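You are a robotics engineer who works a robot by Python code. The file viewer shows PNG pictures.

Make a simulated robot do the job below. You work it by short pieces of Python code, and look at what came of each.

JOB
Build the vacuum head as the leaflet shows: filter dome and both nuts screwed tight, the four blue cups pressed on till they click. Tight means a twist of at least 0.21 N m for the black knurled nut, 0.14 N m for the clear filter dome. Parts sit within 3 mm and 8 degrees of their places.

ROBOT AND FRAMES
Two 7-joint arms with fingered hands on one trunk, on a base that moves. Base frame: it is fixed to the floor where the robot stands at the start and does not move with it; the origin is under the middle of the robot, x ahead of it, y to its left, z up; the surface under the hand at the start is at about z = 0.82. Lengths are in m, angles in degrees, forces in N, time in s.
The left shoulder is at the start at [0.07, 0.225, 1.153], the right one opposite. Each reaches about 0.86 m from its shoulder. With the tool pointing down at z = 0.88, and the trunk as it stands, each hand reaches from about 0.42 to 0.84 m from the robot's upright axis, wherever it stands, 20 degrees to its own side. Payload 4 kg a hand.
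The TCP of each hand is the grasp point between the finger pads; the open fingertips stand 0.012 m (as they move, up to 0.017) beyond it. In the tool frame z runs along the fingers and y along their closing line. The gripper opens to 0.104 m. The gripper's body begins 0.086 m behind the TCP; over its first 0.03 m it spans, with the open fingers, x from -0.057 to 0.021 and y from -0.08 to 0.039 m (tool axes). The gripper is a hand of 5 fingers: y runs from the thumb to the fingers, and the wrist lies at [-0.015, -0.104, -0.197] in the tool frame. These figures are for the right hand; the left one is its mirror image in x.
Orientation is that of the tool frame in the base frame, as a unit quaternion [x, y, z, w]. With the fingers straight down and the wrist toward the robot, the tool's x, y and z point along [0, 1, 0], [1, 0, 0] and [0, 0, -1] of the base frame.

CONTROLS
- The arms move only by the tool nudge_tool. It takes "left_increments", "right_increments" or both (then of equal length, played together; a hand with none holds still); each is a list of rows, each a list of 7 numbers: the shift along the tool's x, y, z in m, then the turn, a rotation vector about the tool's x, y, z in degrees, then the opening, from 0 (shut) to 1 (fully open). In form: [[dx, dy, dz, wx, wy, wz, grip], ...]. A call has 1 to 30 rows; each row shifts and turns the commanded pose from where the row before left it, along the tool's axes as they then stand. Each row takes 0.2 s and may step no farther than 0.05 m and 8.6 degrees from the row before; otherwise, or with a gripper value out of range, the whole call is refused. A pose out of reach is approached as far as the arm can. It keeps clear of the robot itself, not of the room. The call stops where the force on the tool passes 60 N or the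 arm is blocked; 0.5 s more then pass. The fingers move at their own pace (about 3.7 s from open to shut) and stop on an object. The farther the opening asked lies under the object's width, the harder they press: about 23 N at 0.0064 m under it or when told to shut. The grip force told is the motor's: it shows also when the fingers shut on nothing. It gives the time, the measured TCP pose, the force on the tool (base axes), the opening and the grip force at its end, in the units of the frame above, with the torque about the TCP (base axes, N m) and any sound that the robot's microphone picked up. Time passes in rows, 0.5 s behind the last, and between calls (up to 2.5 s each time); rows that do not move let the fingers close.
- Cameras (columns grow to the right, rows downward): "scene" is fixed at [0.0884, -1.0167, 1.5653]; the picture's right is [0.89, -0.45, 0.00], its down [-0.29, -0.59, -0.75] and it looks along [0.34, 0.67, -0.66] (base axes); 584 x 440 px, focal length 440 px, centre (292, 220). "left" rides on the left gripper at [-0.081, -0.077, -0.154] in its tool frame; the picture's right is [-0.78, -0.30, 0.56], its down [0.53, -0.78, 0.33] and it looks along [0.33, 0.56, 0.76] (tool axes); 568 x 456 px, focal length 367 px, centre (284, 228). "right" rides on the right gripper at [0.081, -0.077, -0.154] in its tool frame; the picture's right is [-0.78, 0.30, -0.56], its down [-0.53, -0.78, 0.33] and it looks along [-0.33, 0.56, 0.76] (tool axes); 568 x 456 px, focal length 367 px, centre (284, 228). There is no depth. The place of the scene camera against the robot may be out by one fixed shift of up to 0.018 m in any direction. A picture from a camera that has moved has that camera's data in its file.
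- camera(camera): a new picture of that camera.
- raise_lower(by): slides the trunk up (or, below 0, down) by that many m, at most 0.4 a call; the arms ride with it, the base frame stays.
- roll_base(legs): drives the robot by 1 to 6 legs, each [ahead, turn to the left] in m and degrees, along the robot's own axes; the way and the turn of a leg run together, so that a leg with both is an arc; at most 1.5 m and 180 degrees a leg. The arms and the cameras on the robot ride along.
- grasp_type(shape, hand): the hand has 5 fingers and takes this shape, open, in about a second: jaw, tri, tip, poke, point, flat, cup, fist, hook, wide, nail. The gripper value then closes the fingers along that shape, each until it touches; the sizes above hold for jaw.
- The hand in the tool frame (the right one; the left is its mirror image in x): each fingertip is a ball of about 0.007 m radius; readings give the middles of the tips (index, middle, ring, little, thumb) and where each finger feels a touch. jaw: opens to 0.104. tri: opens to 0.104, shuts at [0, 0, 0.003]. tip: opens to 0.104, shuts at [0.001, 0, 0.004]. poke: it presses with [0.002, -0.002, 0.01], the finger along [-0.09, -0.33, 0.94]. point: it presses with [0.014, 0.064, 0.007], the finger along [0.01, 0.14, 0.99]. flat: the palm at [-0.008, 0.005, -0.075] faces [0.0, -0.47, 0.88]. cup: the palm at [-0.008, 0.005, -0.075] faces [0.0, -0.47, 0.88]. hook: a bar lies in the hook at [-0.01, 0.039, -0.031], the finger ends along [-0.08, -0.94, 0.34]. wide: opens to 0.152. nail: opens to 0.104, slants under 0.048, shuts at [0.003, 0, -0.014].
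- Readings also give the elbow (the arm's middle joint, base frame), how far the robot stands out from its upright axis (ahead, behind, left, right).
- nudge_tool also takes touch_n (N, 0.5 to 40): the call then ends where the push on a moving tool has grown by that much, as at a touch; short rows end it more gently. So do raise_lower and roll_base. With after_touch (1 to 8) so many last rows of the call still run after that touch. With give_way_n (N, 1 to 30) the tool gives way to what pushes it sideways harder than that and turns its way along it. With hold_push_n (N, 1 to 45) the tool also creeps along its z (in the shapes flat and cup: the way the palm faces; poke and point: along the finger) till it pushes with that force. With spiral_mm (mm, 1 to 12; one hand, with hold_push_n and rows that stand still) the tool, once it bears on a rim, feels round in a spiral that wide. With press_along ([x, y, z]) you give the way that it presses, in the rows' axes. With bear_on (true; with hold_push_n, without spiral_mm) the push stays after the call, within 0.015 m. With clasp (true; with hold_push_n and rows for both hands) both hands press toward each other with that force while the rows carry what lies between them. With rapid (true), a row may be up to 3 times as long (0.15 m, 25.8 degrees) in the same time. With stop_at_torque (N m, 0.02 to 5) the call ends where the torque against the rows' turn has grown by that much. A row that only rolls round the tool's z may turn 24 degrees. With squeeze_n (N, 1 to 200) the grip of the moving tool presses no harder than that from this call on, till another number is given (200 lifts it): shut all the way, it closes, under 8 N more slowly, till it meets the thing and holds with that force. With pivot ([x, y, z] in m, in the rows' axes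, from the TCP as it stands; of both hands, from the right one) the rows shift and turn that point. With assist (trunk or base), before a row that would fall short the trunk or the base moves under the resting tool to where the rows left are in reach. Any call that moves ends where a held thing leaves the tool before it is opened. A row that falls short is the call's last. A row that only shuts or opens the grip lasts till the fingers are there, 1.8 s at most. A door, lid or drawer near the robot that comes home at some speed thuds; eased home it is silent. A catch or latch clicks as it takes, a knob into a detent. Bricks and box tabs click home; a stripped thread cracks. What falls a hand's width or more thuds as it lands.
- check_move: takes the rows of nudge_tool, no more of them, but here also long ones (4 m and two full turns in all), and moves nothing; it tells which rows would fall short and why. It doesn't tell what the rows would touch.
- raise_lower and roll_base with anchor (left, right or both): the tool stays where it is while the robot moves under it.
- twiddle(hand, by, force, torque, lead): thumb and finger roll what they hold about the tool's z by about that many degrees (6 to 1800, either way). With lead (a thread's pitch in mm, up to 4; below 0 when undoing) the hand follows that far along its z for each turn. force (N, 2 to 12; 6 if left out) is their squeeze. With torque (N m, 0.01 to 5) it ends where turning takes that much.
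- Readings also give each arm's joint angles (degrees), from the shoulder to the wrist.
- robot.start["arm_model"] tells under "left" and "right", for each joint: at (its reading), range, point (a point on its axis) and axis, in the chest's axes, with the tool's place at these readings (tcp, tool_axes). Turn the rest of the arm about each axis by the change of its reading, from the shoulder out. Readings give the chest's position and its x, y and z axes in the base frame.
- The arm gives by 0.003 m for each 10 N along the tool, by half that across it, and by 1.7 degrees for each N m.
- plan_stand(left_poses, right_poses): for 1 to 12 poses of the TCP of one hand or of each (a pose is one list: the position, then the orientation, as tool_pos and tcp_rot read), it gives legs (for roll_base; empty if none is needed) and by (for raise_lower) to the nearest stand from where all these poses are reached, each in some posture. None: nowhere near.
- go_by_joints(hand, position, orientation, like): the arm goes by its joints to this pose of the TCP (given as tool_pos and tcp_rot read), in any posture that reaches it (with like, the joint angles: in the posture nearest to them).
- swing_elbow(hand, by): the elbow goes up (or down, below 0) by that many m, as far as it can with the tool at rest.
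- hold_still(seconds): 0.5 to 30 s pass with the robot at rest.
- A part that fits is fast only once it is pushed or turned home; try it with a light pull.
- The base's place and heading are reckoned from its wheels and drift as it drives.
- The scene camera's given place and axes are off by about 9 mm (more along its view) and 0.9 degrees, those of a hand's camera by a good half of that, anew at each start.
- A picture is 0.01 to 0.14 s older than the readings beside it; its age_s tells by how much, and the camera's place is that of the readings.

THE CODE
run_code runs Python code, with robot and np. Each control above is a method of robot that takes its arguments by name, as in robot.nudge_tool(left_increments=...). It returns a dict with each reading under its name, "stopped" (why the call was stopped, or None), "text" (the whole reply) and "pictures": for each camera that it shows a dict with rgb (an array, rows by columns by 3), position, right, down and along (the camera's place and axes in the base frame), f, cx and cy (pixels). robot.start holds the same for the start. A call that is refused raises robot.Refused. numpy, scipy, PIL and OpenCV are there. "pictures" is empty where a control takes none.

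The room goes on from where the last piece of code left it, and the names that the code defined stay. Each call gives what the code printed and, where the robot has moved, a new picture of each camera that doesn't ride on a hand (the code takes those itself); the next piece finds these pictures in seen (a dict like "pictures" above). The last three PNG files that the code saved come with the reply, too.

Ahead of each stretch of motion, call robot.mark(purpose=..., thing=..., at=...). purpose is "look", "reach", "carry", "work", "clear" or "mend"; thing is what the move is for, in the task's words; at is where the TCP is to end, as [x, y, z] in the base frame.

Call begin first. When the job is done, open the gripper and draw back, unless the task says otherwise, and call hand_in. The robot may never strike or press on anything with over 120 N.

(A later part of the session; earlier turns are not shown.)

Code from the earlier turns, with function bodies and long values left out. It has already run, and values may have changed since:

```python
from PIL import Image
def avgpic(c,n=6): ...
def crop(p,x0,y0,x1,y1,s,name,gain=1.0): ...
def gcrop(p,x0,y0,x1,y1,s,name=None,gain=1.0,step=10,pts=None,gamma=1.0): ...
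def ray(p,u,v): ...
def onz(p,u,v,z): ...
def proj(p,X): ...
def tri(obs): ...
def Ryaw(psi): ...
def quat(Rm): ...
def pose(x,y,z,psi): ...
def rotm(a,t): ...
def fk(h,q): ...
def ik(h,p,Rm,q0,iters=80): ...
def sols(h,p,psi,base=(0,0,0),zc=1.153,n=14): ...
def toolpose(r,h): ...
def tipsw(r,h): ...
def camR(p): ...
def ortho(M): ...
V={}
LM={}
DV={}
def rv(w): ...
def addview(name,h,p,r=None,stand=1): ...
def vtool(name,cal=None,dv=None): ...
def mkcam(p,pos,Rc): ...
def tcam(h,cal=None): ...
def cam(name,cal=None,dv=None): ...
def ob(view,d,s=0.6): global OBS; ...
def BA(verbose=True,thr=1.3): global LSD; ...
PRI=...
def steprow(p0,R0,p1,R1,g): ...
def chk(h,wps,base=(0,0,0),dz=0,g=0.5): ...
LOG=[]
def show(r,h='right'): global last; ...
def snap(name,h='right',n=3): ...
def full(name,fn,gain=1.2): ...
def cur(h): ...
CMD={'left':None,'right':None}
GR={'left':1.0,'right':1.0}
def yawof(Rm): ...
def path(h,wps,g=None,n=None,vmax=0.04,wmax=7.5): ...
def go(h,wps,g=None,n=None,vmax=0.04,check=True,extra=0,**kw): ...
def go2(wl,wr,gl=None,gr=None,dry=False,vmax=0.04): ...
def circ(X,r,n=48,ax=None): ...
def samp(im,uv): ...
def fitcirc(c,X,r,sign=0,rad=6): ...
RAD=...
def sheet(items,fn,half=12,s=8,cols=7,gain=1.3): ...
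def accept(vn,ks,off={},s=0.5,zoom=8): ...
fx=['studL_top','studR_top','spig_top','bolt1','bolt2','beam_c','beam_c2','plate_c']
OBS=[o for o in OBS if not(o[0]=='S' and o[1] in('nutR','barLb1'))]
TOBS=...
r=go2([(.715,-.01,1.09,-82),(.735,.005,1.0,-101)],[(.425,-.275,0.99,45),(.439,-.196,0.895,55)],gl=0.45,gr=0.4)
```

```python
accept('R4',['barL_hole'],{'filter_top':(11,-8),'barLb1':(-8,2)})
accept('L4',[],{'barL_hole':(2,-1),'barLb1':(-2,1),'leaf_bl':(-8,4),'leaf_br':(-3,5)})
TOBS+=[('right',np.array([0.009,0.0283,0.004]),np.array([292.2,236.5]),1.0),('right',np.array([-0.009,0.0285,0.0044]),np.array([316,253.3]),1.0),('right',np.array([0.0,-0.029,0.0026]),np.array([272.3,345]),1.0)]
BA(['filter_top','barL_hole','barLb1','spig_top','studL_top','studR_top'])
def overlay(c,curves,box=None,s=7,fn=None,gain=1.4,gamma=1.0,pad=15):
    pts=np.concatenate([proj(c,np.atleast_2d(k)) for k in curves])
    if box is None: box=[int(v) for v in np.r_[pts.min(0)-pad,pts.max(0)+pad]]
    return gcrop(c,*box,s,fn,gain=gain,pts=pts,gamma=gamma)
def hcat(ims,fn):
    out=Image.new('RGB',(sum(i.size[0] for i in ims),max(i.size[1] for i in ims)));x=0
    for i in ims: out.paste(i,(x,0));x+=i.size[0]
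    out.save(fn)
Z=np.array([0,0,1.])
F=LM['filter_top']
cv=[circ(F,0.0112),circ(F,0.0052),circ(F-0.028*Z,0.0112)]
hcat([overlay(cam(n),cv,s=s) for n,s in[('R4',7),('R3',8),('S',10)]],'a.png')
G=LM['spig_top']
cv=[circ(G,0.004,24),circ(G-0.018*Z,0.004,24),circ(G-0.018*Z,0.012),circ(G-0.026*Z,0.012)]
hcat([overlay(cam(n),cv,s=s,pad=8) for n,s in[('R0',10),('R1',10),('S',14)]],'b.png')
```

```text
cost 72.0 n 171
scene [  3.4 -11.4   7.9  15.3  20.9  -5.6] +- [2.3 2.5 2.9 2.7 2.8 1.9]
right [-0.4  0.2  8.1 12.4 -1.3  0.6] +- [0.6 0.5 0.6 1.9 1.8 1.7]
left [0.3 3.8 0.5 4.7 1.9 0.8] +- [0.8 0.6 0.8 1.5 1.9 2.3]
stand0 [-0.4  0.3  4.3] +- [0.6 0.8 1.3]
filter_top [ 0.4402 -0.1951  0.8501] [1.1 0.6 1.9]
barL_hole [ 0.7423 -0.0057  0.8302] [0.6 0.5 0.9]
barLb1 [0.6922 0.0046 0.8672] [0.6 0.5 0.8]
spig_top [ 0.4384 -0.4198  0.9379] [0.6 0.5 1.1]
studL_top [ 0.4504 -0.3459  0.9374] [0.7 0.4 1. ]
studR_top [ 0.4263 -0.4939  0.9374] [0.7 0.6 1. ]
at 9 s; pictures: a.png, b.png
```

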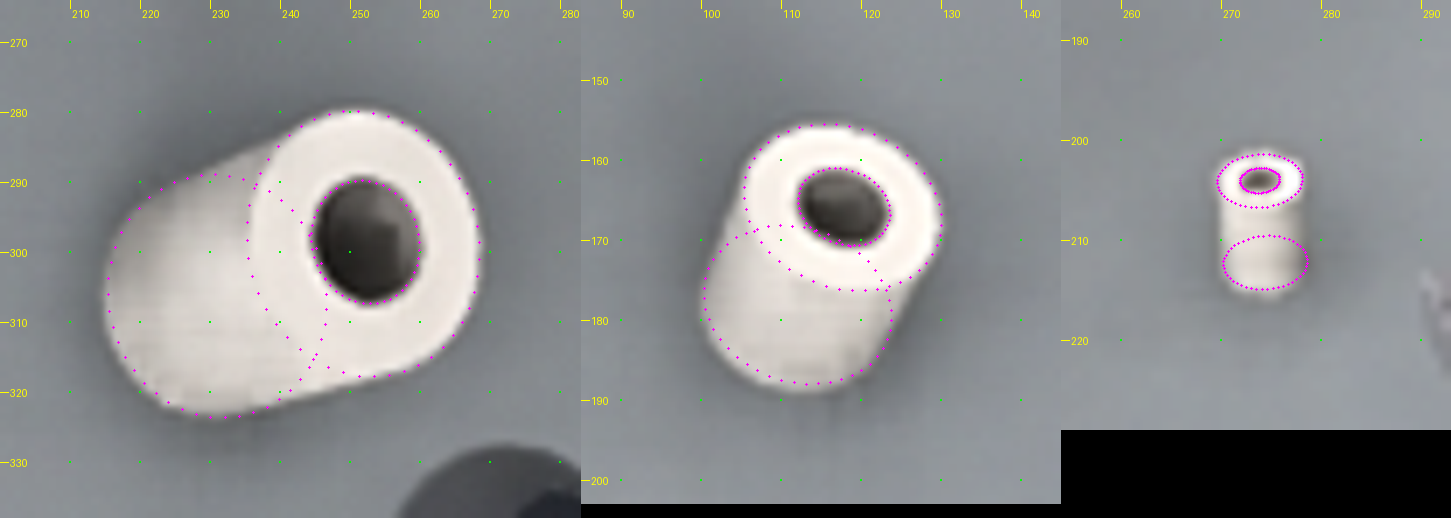

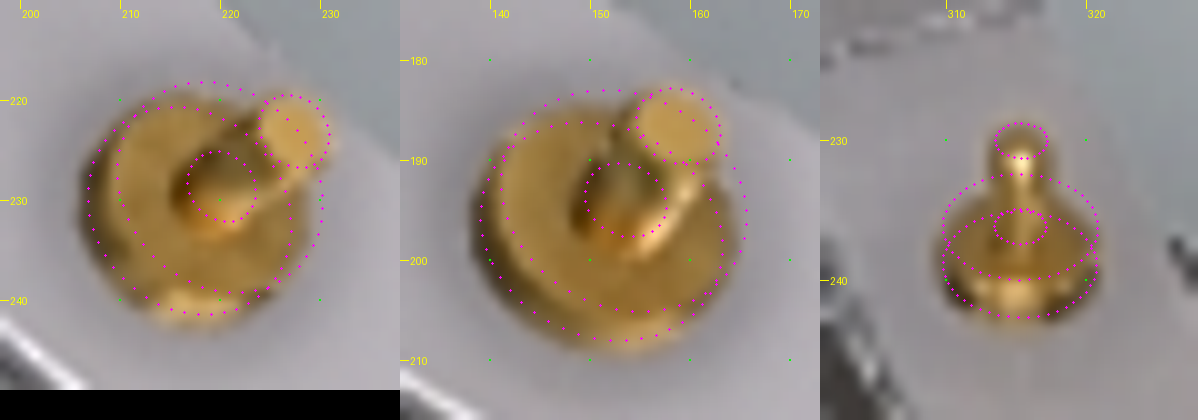

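```python
def grip(h,g,**kw):
    r=robot.nudge_tool(**{h+'_increments':[[0]*6+[g]]},**kw);GR[h]=g;show(r,h);print('   tips',r[h+'_fingertips']);return r
t=F-Ryaw(55)@[0,0.0014,0]
go('right',[(t[0],t[1],0.841,55)],g=0.34,vmax=0.02)
snap('R5')
grip('right',0.0,squeeze_n=14)
snap('R6')
cv=[circ(F,0.0112),circ(F,0.0052),circ(F-0.029*Z,0.0112)]
hcat([overlay(cam(n),cv,box=(240,225,345,365),s=6) for n in['R5','R6']],'a.png')
print(CMD['right'][0],V['R5']['t'],V['R6']['t'])
```

```text
t 10.6 stopped None right [ 0.4402 -0.1964  0.8415] yaw 55.2 z [-0.002  0.001] F [0.2, -0.1, -0.6] T [0.0, 0.0, -0.01] w 0.035 g 0.1
   q [18.1, 47.1, -41.5, 122.0, 56.8, -62.9, -15.2] elbow [0.1512, -0.4814, 1.0031] chest [0.0753, -0.0061, 1.2234]
   >> right joints allow a turn about the tool's z of: [120.0, -200.0]
t 12.5 stopped None right [ 0.4401 -0.1967  0.8416] yaw 55.2 z [-0.002  0.001] F [-0.5, 0.1, 0.5] T [-0.01, 0.04, 0.02] w 0.0 g 8.2
   q [18.1, 47.2, -41.5, 122.1, 56.8, -62.8, -15.2] elbow [0.1496, -0.4853, 1.0069] chest [0.0753, -0.0061, 1.2234]
   >> left_mean force: [0.16, 0.02, -0.05]
   >> right_mean force: [0.0, -0.05, -0.13]
   >> right joints allow a turn about the tool's z of: [120.0, -200.0]
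   tips [[0.0081, 0.0035, 0.0053], [-0.0094, 0.0035, 0.0039], [-0.0255, -0.0074, -0.0545], [-0.0358, -0.0083, -0.0607], [-0.0004, -0.0065, 0.0029]]
[ 0.4394 -0.1963  0.841 ] [ 0.4393 -0.1973  0.8413] [ 0.4391 -0.1975  0.8414]
at 13 s; pictures: scene, a.png
```

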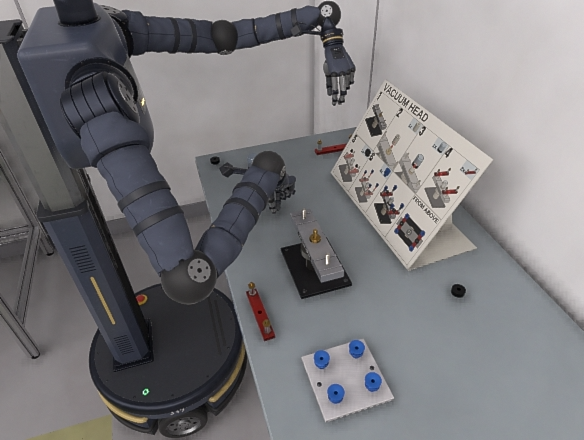

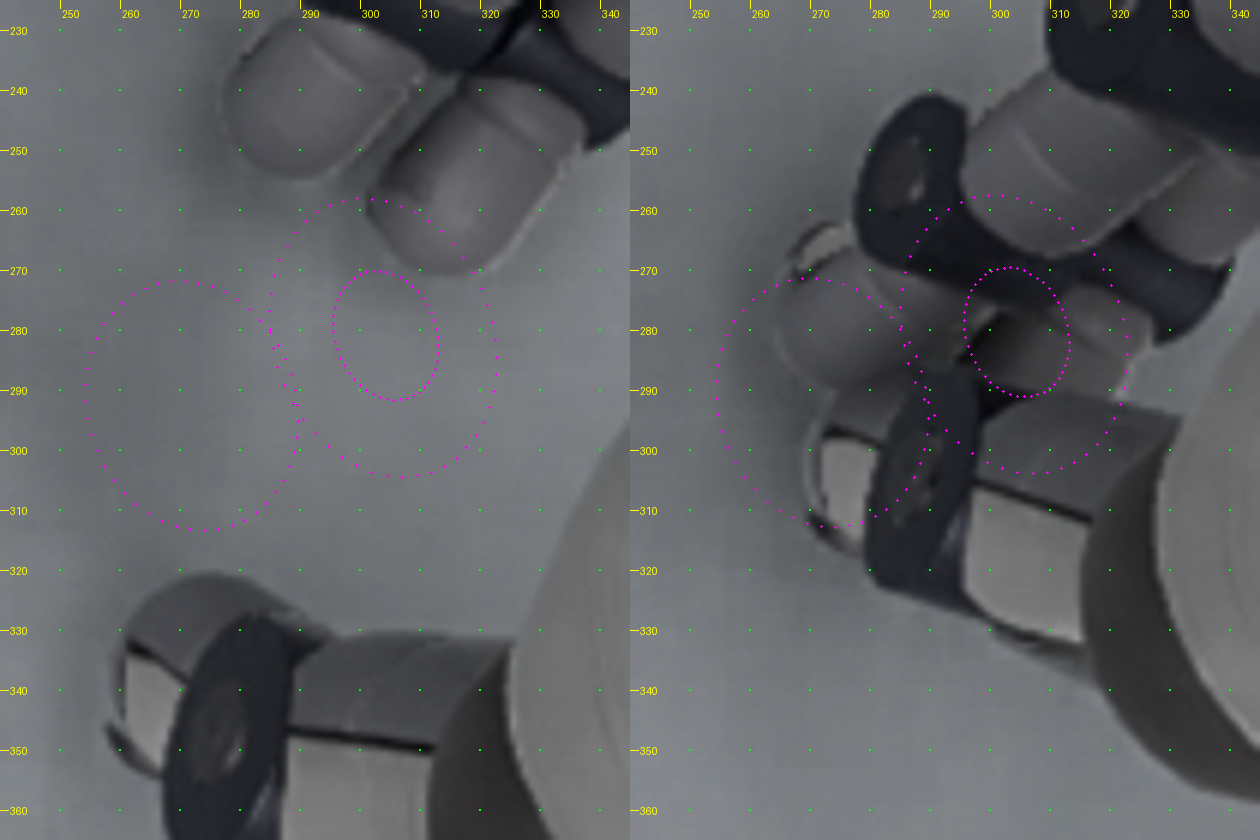

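```python
snap('L5','left');addview('S5','scene',avgpic('scene',3))
hcat([gcrop(V[n]['pic'],0,0,568,456,1.3,gain=1.4,step=50) for n in['R5','R6']],'a.png')
full('L5','b.png',1.6)
gcrop(V['S5']['pic'],150,100,420,340,4,'c.png',gain=1.3,step=20)
print(LOG[-2]['text'])
```

```text
time_s: 10.6
left_tool_pos: [0.7361, 0.0054, 0.9991]
left_tcp_rot: [0.996, -0.094, 0.002, -0.001]
left_force: [-0.7, 1.3, -0.6]
left_wrist_torque: [-0.01, 0.01, 0.0]
left_width: 0.0462
left_grasp_force: 0.1
left_shape: tri
left_fingertips: [[-0.0086, 0.0289, 0.0041], [0.0095, 0.0315, 0.0048], [0.0254, -0.0065, -0.056], [0.0367, -0.008, -0.0622], [-0.0003, -0.0313, 0.0025]]
left_joint angles: [72.4, 20.1, -51.5, 51.0, 90.4, -88.2, -66.5]
left_elbow: [0.4994, 0.2487, 1.1417]
right_tool_pos: [0.4402, -0.1964, 0.8415]
right_tcp_rot: [0.299, 0.954, 0.0, -0.001]
right_force: [0.2, -0.1, -0.6]
right_wrist_torque: [0.0, 0.0, -0.01]
right_width: 0.035
right_grasp_force: 0.1
right_shape: tri
right_fingertips: [[0.0093, 0.0244, 0.0041], [-0.0086, 0.0255, 0.0036], [-0.0255, -0.0074, -0.0545], [-0.0358, -0.0083, -0.0607], [-0.0001, -0.0243, 0.0031]]
right_joint angles: [18.1, 47.1, -41.5, 122.0, 56.8, -62.9, -15.2]
right_elbow: [0.1512, -0.4814, 1.0031]
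right joints allow a turn about the tool's z of: [120.0, -200.0]
trunk travel left (down, up): [-0.718, 0.222]
robot x, y, heading: [0.0757, -0.0049, -9.7]
stands out: [0.714, 0.27, 0.402, 0.536]
chest position: [0.0753, -0.0061, 1.2234]
chest axes: [[0.9853, -0.171, -0.0002], [0.171, 0.9853, 0.0001], [0.0002, -0.0001, 1.0]]
at 13 s; pictures: a.png, b.png, c.png
```

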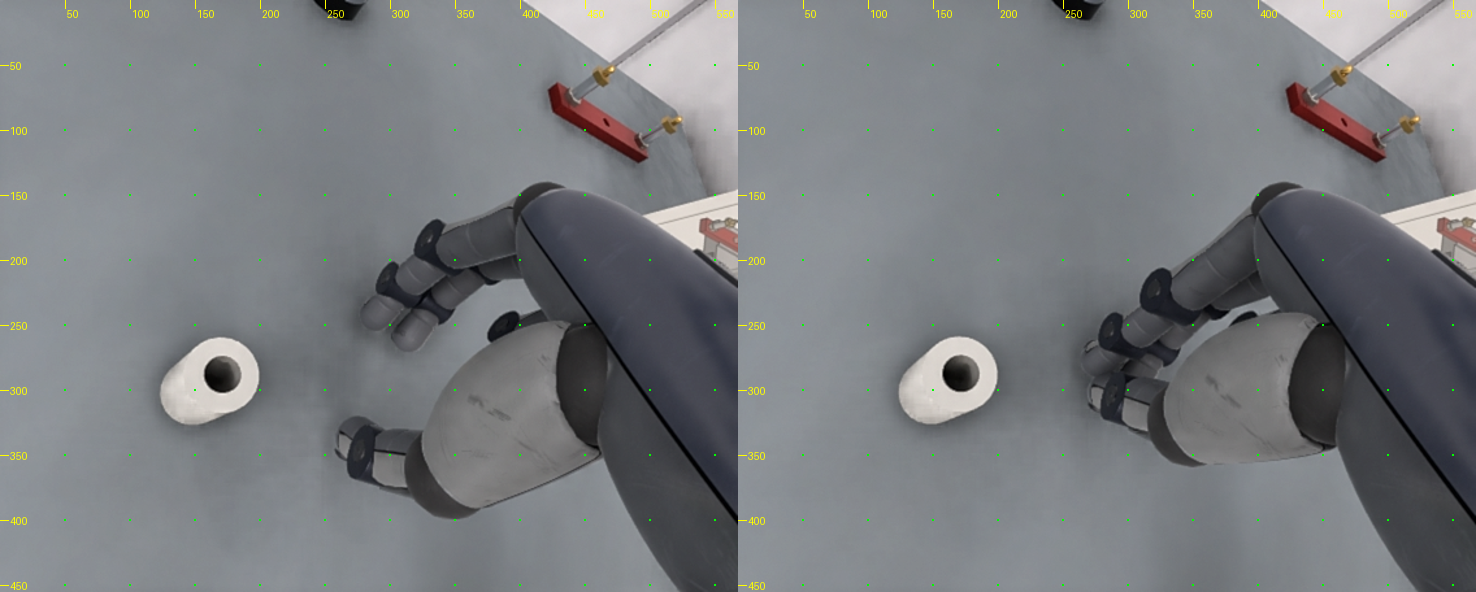

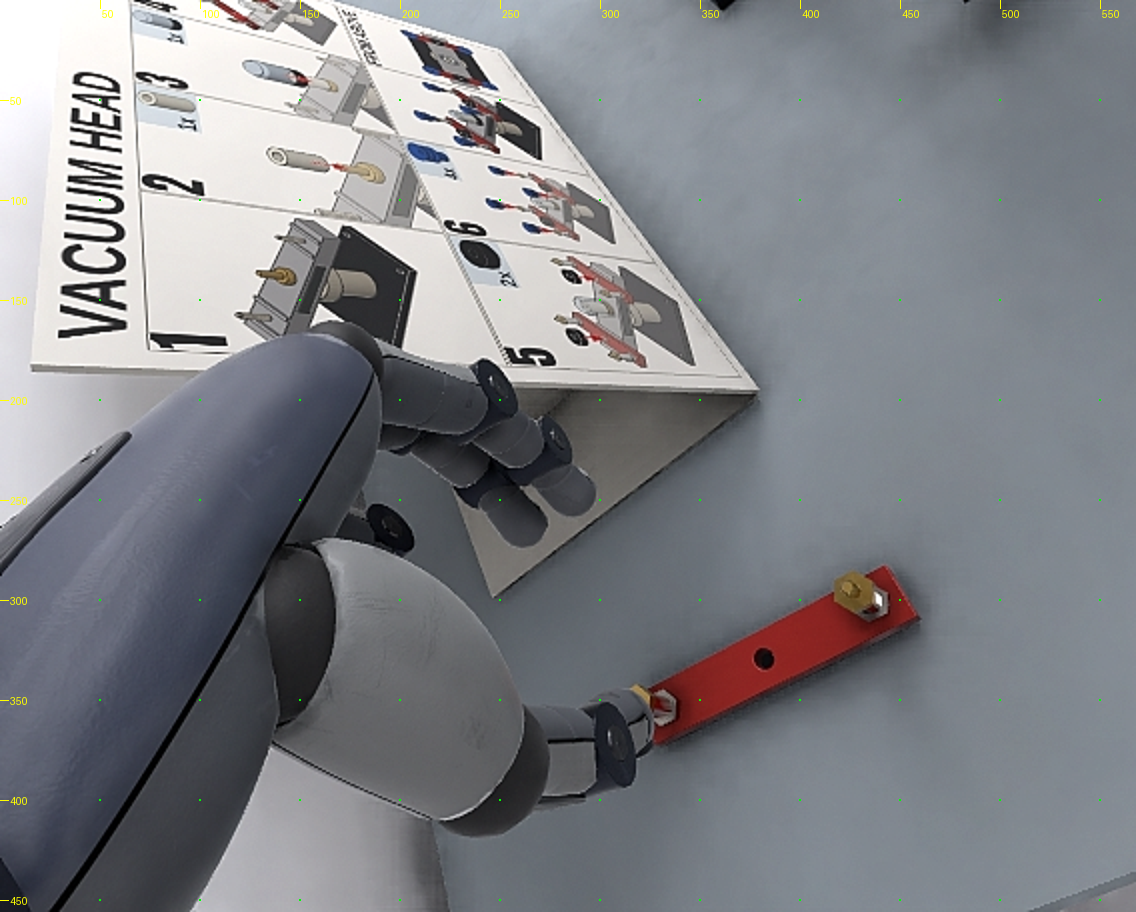

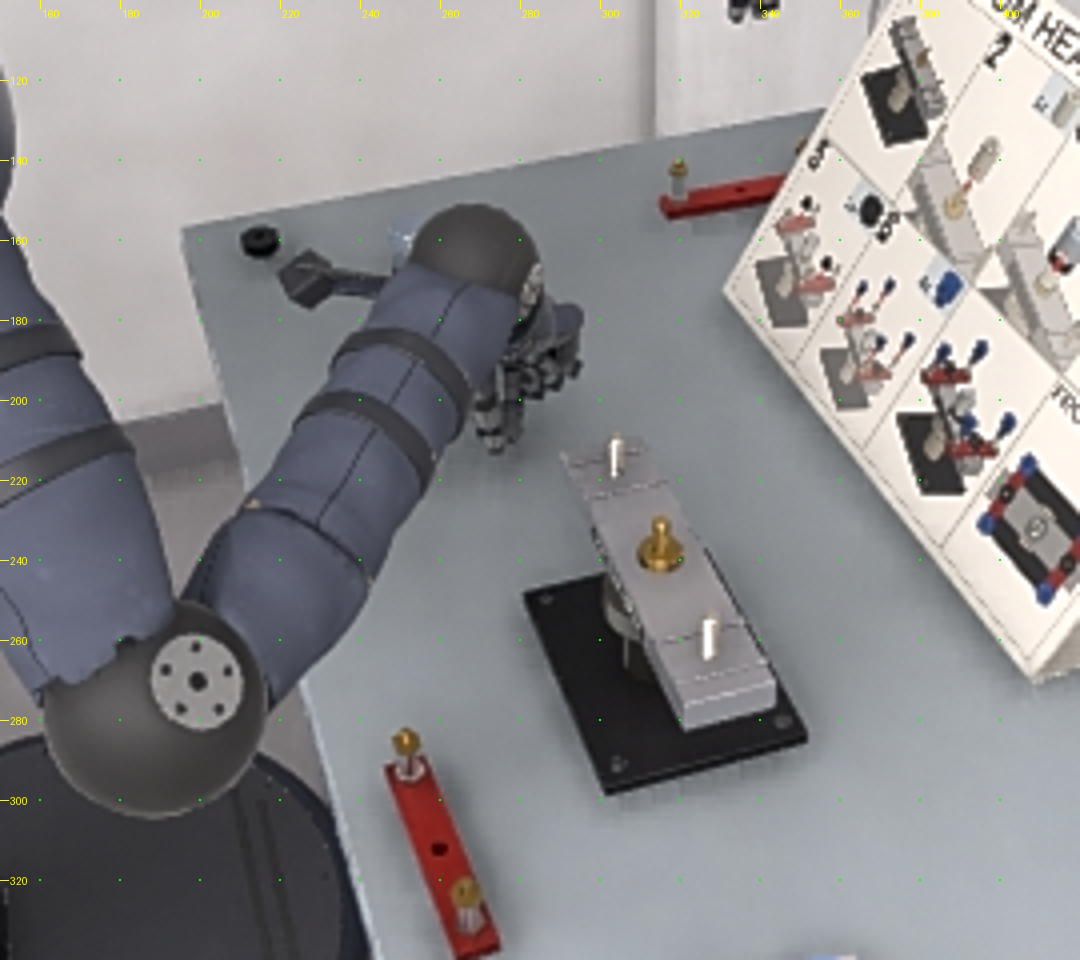

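```python
sheet({'R5':['barL_hole','barLb1']},'b.png',half=14,cols=4)
c=cam('R6');X=onz(c,170.5,287,F[2]);u,q=fitcirc(c,X,0.0052,1);F2=onz(c,*u,F[2]);print(u,F2,Ryaw(55).T@(F2-V['R6']['t']))
t=F2-Ryaw(55)@[0,0.001,0]
robot.mark(purpose='mend',thing='white filter element',at=[float(t[0]),float(t[1]),0.841])
d=Ryaw(55).T@(t-CMD['right'][0])
rows=[[0,d[1]/6,0,0,0,0,0.4]]*6+[[d[0]*w,0,0,0,0,0,0.4] for w in (0.1,0.2,0.25,0.25,0.14,0.06)]
r=robot.nudge_tool(right_increments=rows);show(r);GR['right']=0.4;CMD['right']=(np.array([t[0],t[1],0.841]),Ryaw(55))
snap('R7')
cv=[circ(F2,0.0112),circ(F2,0.0052),circ(F2-0.029*Z,0.0112)]
overlay(cam('R7'),cv,box=(220,205,365,385),s=5,fn='a.png');print(V['R7']['t'])
```

```text
[172.  287.7] [ 0.3765 -0.192   0.8501] [ 0.0545 -0.0314 -0.0087]
t 15.4 stopped None right [ 0.375  -0.1926  0.84  ] yaw 55.2 z [-0.002  0.001] F [0.3, 0.4, 0.3] T [0.03, -0.01, 0.0] w 0.0414 g 0.0
   q [8.3, 53.9, -40.5, 132.8, 50.9, -59.1, -9.8] elbow [0.103, -0.5048, 1.0216] chest [0.0753, -0.006, 1.2234]
   >> right joints allow a turn about the tool's z of: [130.0, -250.0]
[ 0.3746 -0.1931  0.8406]
at 15 s; pictures: scene, b.png, a.png
```

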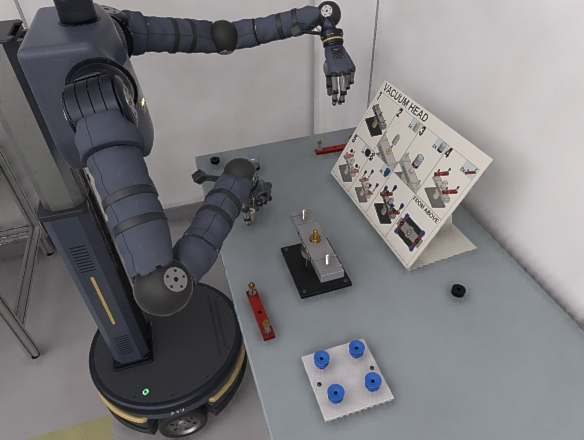

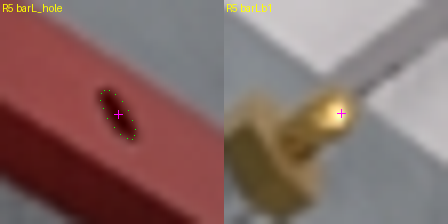

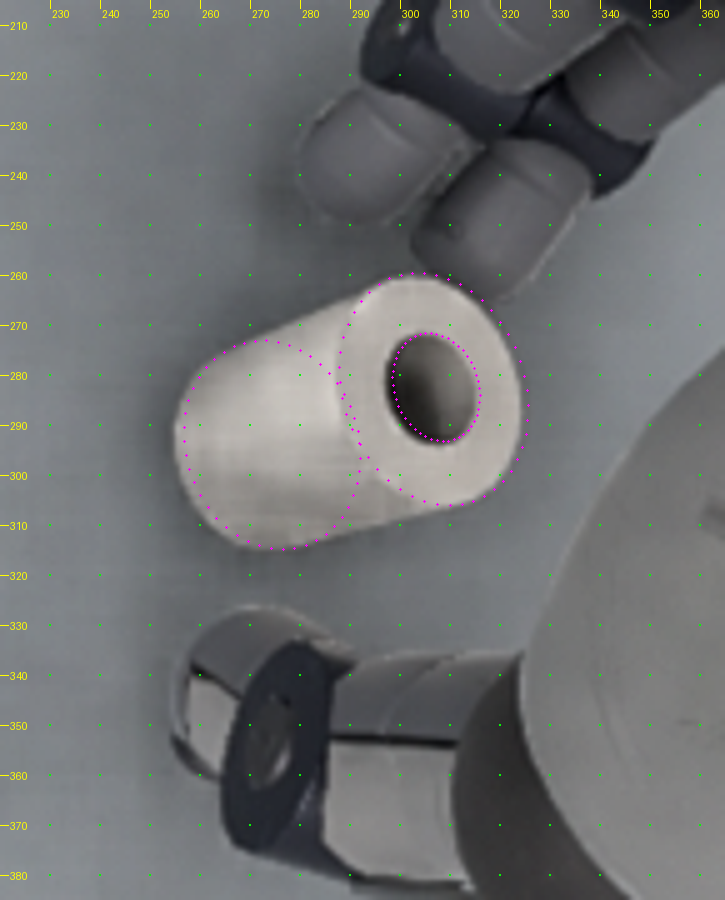

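```python
robot.mark(purpose='reach',thing='white filter element',at=[float(t[0]),float(t[1]),0.841])
grip('right',0.12,squeeze_n=14)
snap('R8')
def toolcam(n):
    c=tcam(V[n]['h']);c['rgb']=V[n]['pic']['rgb'];return c
c=toolcam('R8');ztop=-(F2[2]-V['R8']['t'][2])
u,q=fitcirc(c,[0,0.001,ztop],0.0052,1);Ft=onz(c,*u,ztop);print(u,Ft)
cv=[circ(Ft,0.0112),circ(Ft,0.0052),circ(Ft+0.029*Z,0.0112)]
overlay(c,cv,box=(220,205,365,385),s=6,fn='a.png')
```

```text
t 16.9 stopped None right [ 0.3753 -0.1928  0.84  ] yaw 55.2 z [-0.002  0.001] F [-0.2, 0.0, 1.2] T [-0.01, 0.01, -0.03] w 0.018 g 14.0
   q [8.4, 53.9, -40.5, 132.7, 51.0, -59.1, -9.8] elbow [0.1058, -0.503, 1.0254] chest [0.0753, -0.006, 1.2234]
   >> left_mean force: [-0.06, 0.04, 0.0]
   >> right_mean force: [-0.02, 0.14, 0.04]
   >> right_touch: [[0.0065, 0.0105, 0.0045], [-0.0082, 0.0113, 0.0033], -, -, [-0.0012, -0.0098, 0.0023]]
   >> right joints allow a turn about the tool's z of: [130.0, -250.0]
   tips [[0.0085, 0.0144, 0.0038], [-0.0092, 0.015, 0.0037], [-0.0249, -0.0077, -0.0591], [-0.0347, -0.0069, -0.0657], [0.0014, -0.014, 0.0024]]
[308.1569 281.0021] [-0.001   0.0029 -0.0095]
at 17 s; pictures: scene, a.png
```

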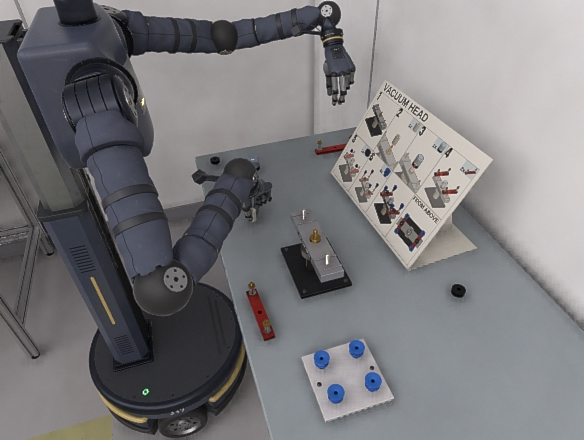

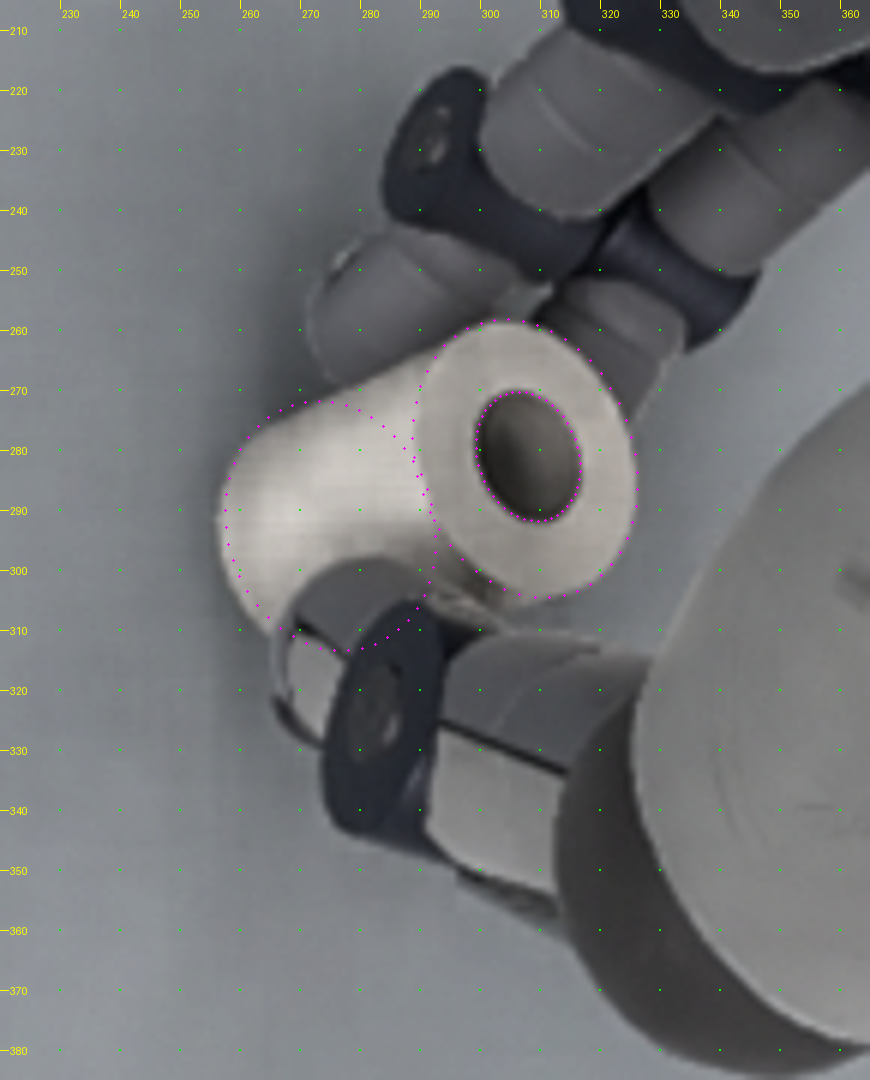

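```python
Ft=np.array([0,0.002,-0.0112])
G=LM['spig_top'];t=G-Ryaw(15)@[Ft[0],Ft[1],0]
robot.mark(purpose='carry',thing='white filter element',at=[float(t[0]),float(t[1]),0.935])
go('right',[(.38,-.198,.885,55),(.42,-.29,.978,42),(t[0],t[1],0.982,15)])
snap('R9');full('R9','a.png')
for k in ['studL_top','studR_top','spig_top']: RAD.pop(k,None)
sheet({'R9':fx+['leaf_br','leaf_bl']},'b.png',half=14,cols=5)
print(CMD['right'][0],V['R9']['t'])
```

```text
t 19.7 stopped None right [ 0.4366 -0.4213  0.9814] yaw 14.8 z [0.003 0.   ] F [-0.3, 0.7, -0.2] T [0.01, 0.0, 0.01] w 0.0172 g 14.0
   q [2.7, 102.8, -19.7, 126.5, 80.0, -32.6, 16.2] elbow [0.0683, -0.5595, 1.2912] chest [0.0751, -0.0062, 1.2231]
   >> right_touch: [[0.006, 0.009, 0.0039], [-0.0084, 0.0094, 0.0032], -, -, [-0.0013, -0.0089, 0.002]]
   >> right joints allow a turn about the tool's z of: [80.0, 0.0]
[ 0.4365 -0.4203  0.982 ] [ 0.4357 -0.4215  0.9812]
at 20 s; pictures: scene, a.png, b.png
```

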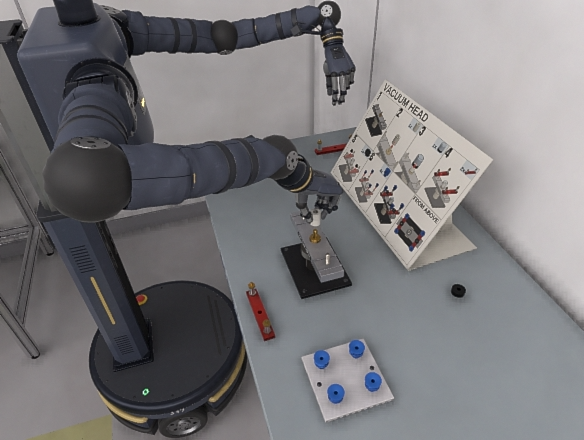

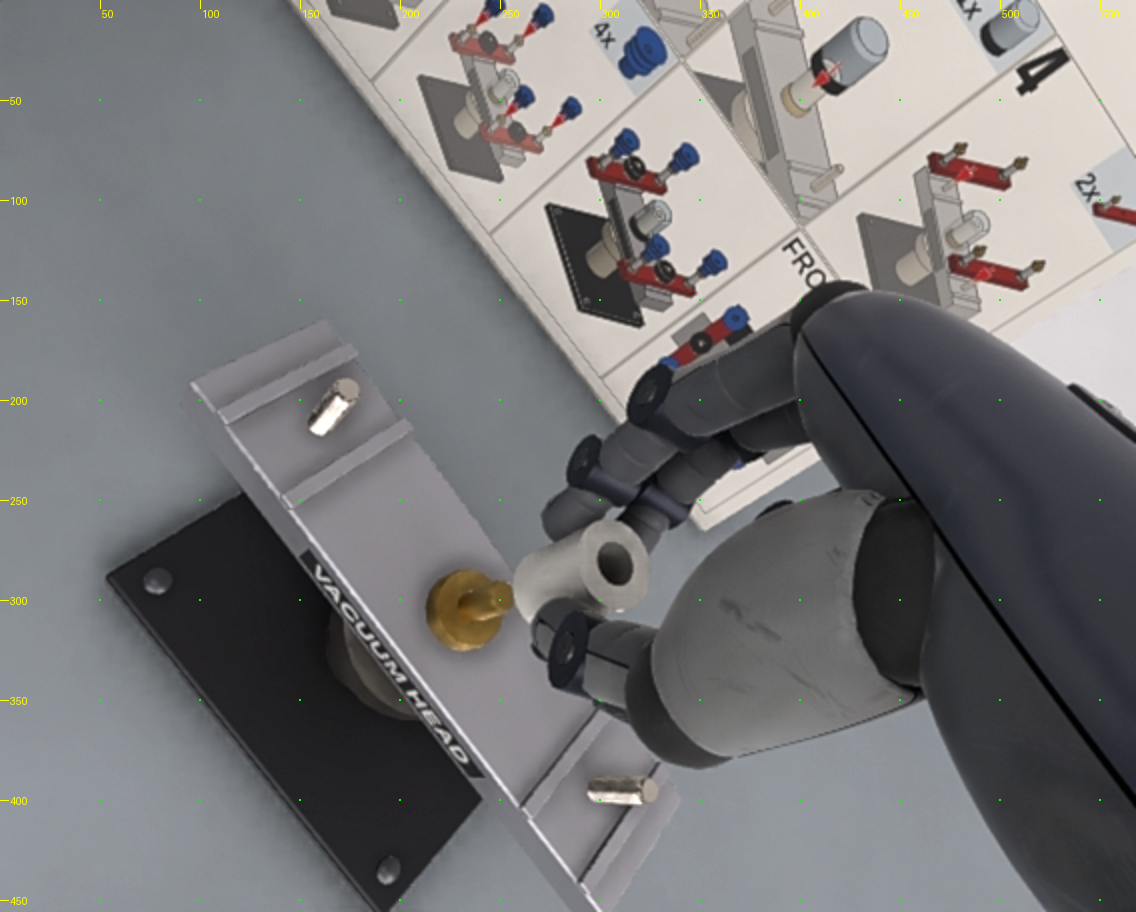

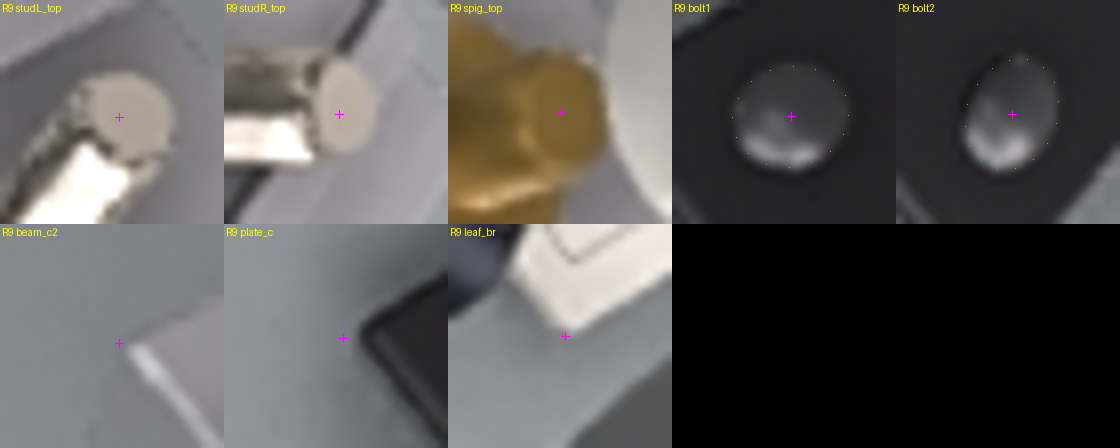

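```python
accept('R9',['bolt1','bolt2'],{'studL_top':(9,-2),'studR_top':(5,-8),'spig_top':(1,-2),'beam_c2':(8,-1),'plate_c':(20,-8),'leaf_br':(2,-1)})
accept('R5',['barL_hole'])
for n in['R6','R7']:
    u,q=fitcirc(cam(n),F2,0.0052,1);ob(n,{'filter2':u},0.4)
PRI.append(lambda l:(l['filter2'][2]-l['filter_top'][2])/0.0001)
BA(['filter_top','filter2','barL_hole','spig_top','studL_top','studR_top','beam_c2'])
def rel(n,X):
    t,Rm=vtool(n);return Rm.T@(X-t)
print(rel('R9',LM['spig_top']),DV['R9']*1000)
c=toolcam('R9');u,q=fitcirc(c,Ft,0.0052,1);print(u,onz(c,*u,rel('R7',LM['filter2'])[2]),onz(c,*u,-0.0112))
G=LM['spig_top']
cv=[circ(G,0.004,24),circ(G-0.021*Z,0.0046,24),circ(G-0.021*Z,0.0122),circ(G-0.027*Z,0.0125)]
Ft=onz(c,*u,-0.0112)
hcat([overlay(cam('R9'),cv,s=9),overlay(c,[circ(Ft,0.011),circ(Ft,0.0052),circ(Ft+0.03*Z,0.011)],s=8)],'a.png')
```

```text
cost 82.8 n 191
scene [  3.3 -11.7   7.9  15.1  20.5  -5.5] +- [2.2 2.5 2.8 2.6 2.8 1.8]
right [-0.3  0.2  8.  12.4 -1.5  0.8] +- [0.5 0.4 0.6 1.7 1.6 1.5]
left [0.3 3.8 0.5 4.6 2.2 0.6] +- [0.8 0.6 0.8 1.5 1.8 2.2]
stand0 [-0.3  0.1  4.6] +- [0.6 0.8 1.3]
filter_top [ 0.4409 -0.1949  0.8491] [0.8 0.5 1.3]
filter2 [ 0.3767 -0.1919  0.8491] [0.8 0.4 1.3]
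barL_hole [ 0.7423 -0.0056  0.8304] [0.6 0.5 0.8]
spig_top [ 0.4387 -0.4199  0.9373] [0.6 0.4 0.9]
studL_top [ 0.4507 -0.3459  0.9373] [0.6 0.4 0.9]
studR_top [ 0.4266 -0.4941  0.9373] [0.6 0.5 0.9]
beam_c2 [ 0.4308 -0.3135  0.9105] [0.8 0.4 1.5]
[0.0005 0.0037 0.0441] [-0.4829  0.1142  0.173   0.2474  0.9583  0.0945]
[307.8055 281.7476] [-0.0016  0.0031 -0.0084] [ 0.      0.0014 -0.0112]
at 20 s; pictures: a.png
```

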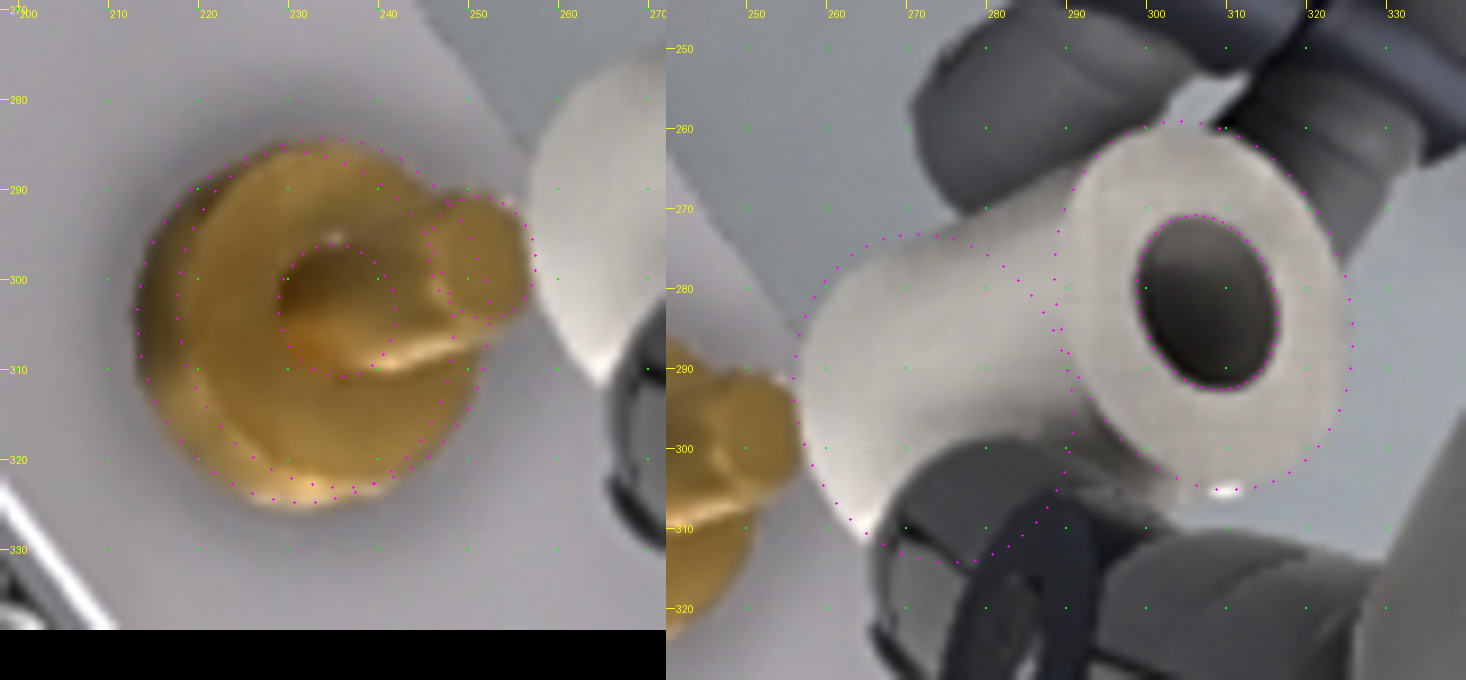

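```python
def nud(h,rows,**kw):
    rows=[list(map(float,list(r)+[0]*(6-len(r))+([GR[h]] if len(r)<7 else []))) for r in rows]
    r=robot.nudge_tool(**{h+'_increments':rows},**kw);GR[h]=rows[-1][6]
    if r['stopped'] or CMD[h] is None or any(k in kw for k in('hold_push_n','give_way_n','touch_n','stop_at_torque')): CMD[h]=None
    else:
        p,Rm=CMD[h]
        for w in rows: p=p+Rm@w[:3];Rm=Rm@rv(np.radians(w[3:6]))
        CMD[h]=(p,Rm)
    show(r,h);return r
rows=[[0.0006,0.0008,0.01]]*2+[[0,0,0.003]]+[[0,0,0.0012]]*5+[[0,0,0.0042]]*3+[[0,0,0.001]]*8
r=nud('right',rows,touch_n=3)
snap('R10');c=toolcam('R10')
overlay(c,[circ(Ft,0.011),circ(Ft,0.0052),circ(Ft+0.03*Z,0.011)],box=(220,215,365,365),s=6,fn='a.png');print(V['R10']['t'])
```

```text
t 24.0 stopped stopped in row 17 (right hand): the force on the tool changed by as much as was asked; the commanded pose now lies on the row's line, as far along as the tool got right [ 0.4378 -0.4197  0.9382] yaw 15.0 z [ 0.003 -0.002] F [0.2, -0.3, -0.2] T [0.01, -0.06, -0.02] w 0.0168 g 13.6
   q [-1.4, 94.1, -19.2, 124.6, 69.9, -34.7, 18.0] elbow [0.0659, -0.5656, 1.2411] chest [0.075, -0.006, 1.2231]
   >> right_touch: [[0.0056, 0.0089, 0.0043], [-0.0081, 0.0104, 0.0037], -, -, [-0.0012, -0.0087, 0.0019]]
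   >> right joints allow a turn about the tool's z of: [80.0, -190.0]
   >> stopped in row 17 (right hand): the force on the tool changed by as much as was asked; the commanded pose now lies on the row's line, as far along as the tool got
[ 0.4378 -0.4198  0.9379]
at 24 s; pictures: scene, a.png
```

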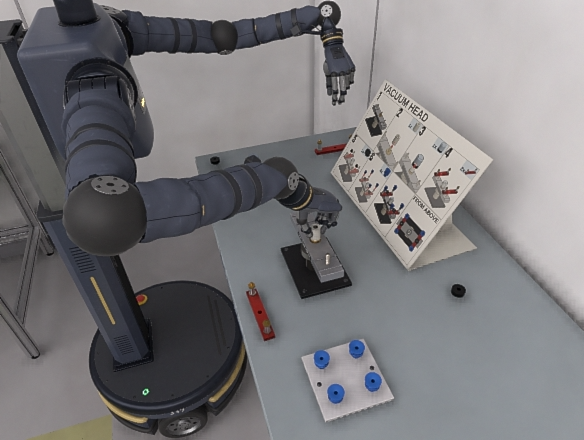

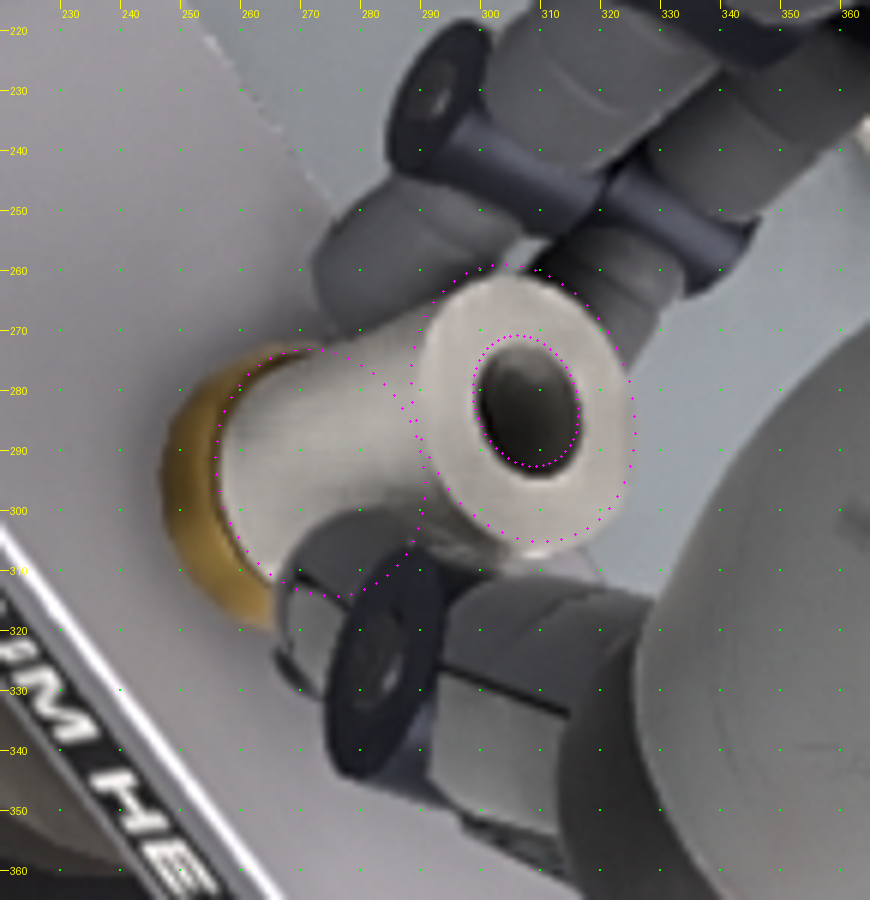

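```python
robot.mark(purpose='work',thing='white filter element',at=[0.438,-0.42,0.937])
r=nud('right',[[0,0,0]]*4,hold_push_n=6)
snap('R11');c=toolcam('R11')
overlay(c,[circ(Ft,0.011),circ(Ft,0.0052),circ(Ft+0.03*Z,0.011)],box=(220,215,365,365),s=6,fn='a.png');print(V['R11']['t'])
# dome from the earlier pictures
gcrop(V['R4']['pic'],195,0,280,75,10,'b.png',gain=1.5)
```

```text
t 25.2 stopped None right [ 0.4386 -0.4191  0.9367] yaw 14.9 z [ 0.003 -0.002] F [-1.9, 0.1, 6.2] T [0.01, 0.0, -0.03] w 0.0168 g 14.2
   q [-1.4, 93.6, -19.2, 124.5, 69.5, -34.9, 18.0] elbow [0.0691, -0.5698, 1.2392] chest [0.074, -0.0061, 1.2232]
   >> left_mean force: [-0.11, -0.15, 0.11]
   >> right_mean force: [-0.85, -0.22, 4.72]
   >> right_touch: [[0.0059, 0.0091, 0.0029], [-0.0077, 0.0103, 0.0022], -, -, [-0.0016, -0.01, 0.0017]]
   >> right joints allow a turn about the tool's z of: [80.0, -190.0]
[ 0.4376 -0.4188  0.9372]
at 25 s; pictures: scene, a.png, b.png
```

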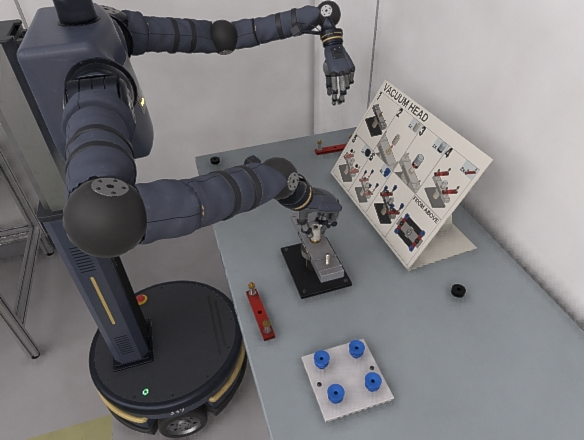

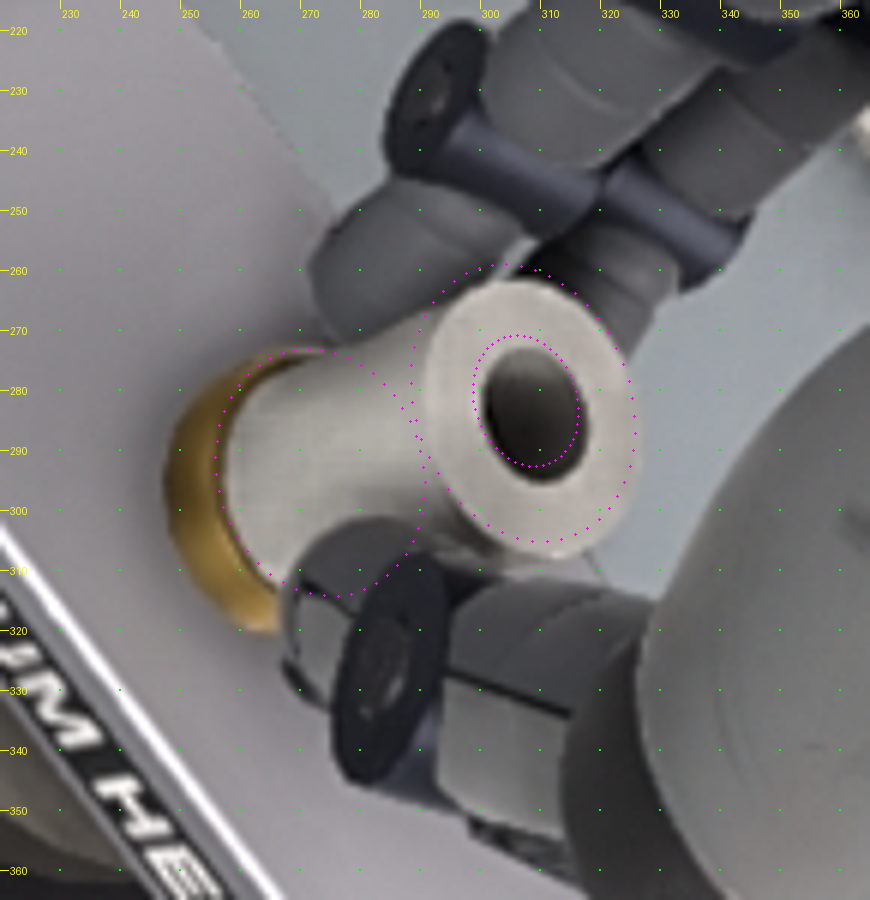

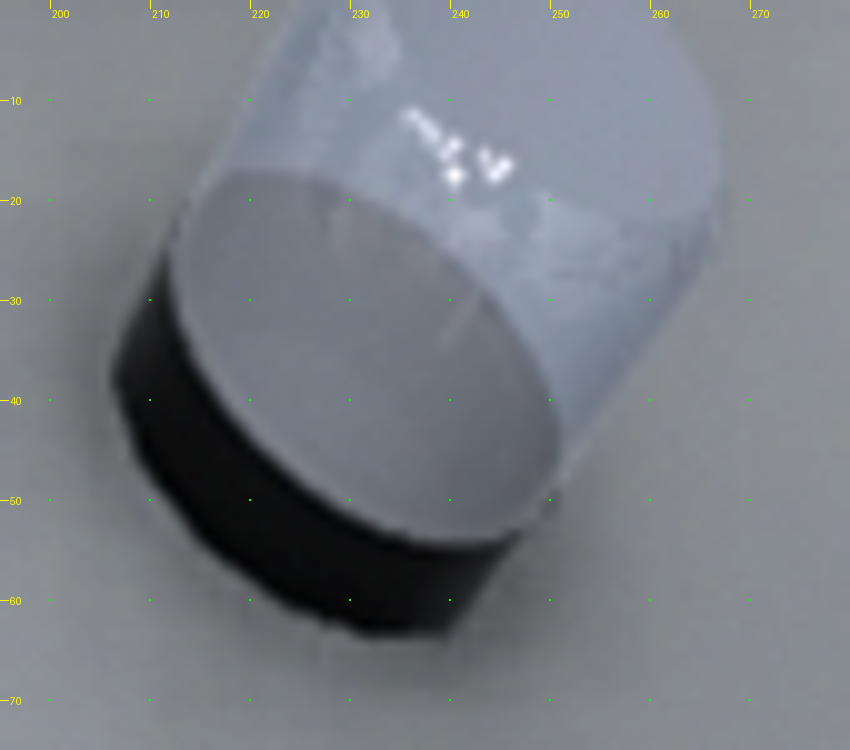

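```python
robot.mark(purpose='clear',thing='white filter element',at=[0.44,-0.41,0.985])
r=nud('right',[[0,0,-0.0008,0,0,0,0.45]]*2+[[0,0,-0.001,0,0,0,0.45],[0,0,-0.008,0,0,0,0.45],[0,0,-0.017,0,0,0,0.45],[0.002,0,-0.015,0,0,0,0.45],[0.004,0.001,-0.007,0,0,0,0.45]])
snap('R12')
Dm,e=tri([(cam('R4'),231.3,35.0),(cam('S'),254,165.5)]);print(Dm,e)
cv=[circ(Dm,0.0175),circ(Dm-0.009*Z,0.0178),circ(Dm+0.031*Z,0.016)]
hcat([overlay(cam('R4'),cv,box=(195,0,280,75),s=7),overlay(cam('S'),cv,s=12,pad=8),overlay(cam('L0'),cv,box=(415,430,475,456),s=8)],'b.png')
full('R12','a.png')
```

```text
t 28.1 stopped None right [ 0.4368 -0.4131  0.9825] yaw 14.9 z [ 0.002 -0.001] F [1.0, 0.6, 0.4] T [0.0, -0.01, 0.0] w 0.0476 g 0.1
   q [2.3, 101.0, -17.7, 127.4, 78.0, -35.1, 18.2] elbow [0.0696, -0.5637, 1.2792] chest [0.0753, -0.0063, 1.2218]
   >> right joints allow a turn about the tool's z of: [70.0, -190.0]
[0.4799 0.035  0.8237] [array([-0.5,  0.5]), array([ 0.1, -0.2])]
at 28 s; pictures: scene, b.png, a.png
```

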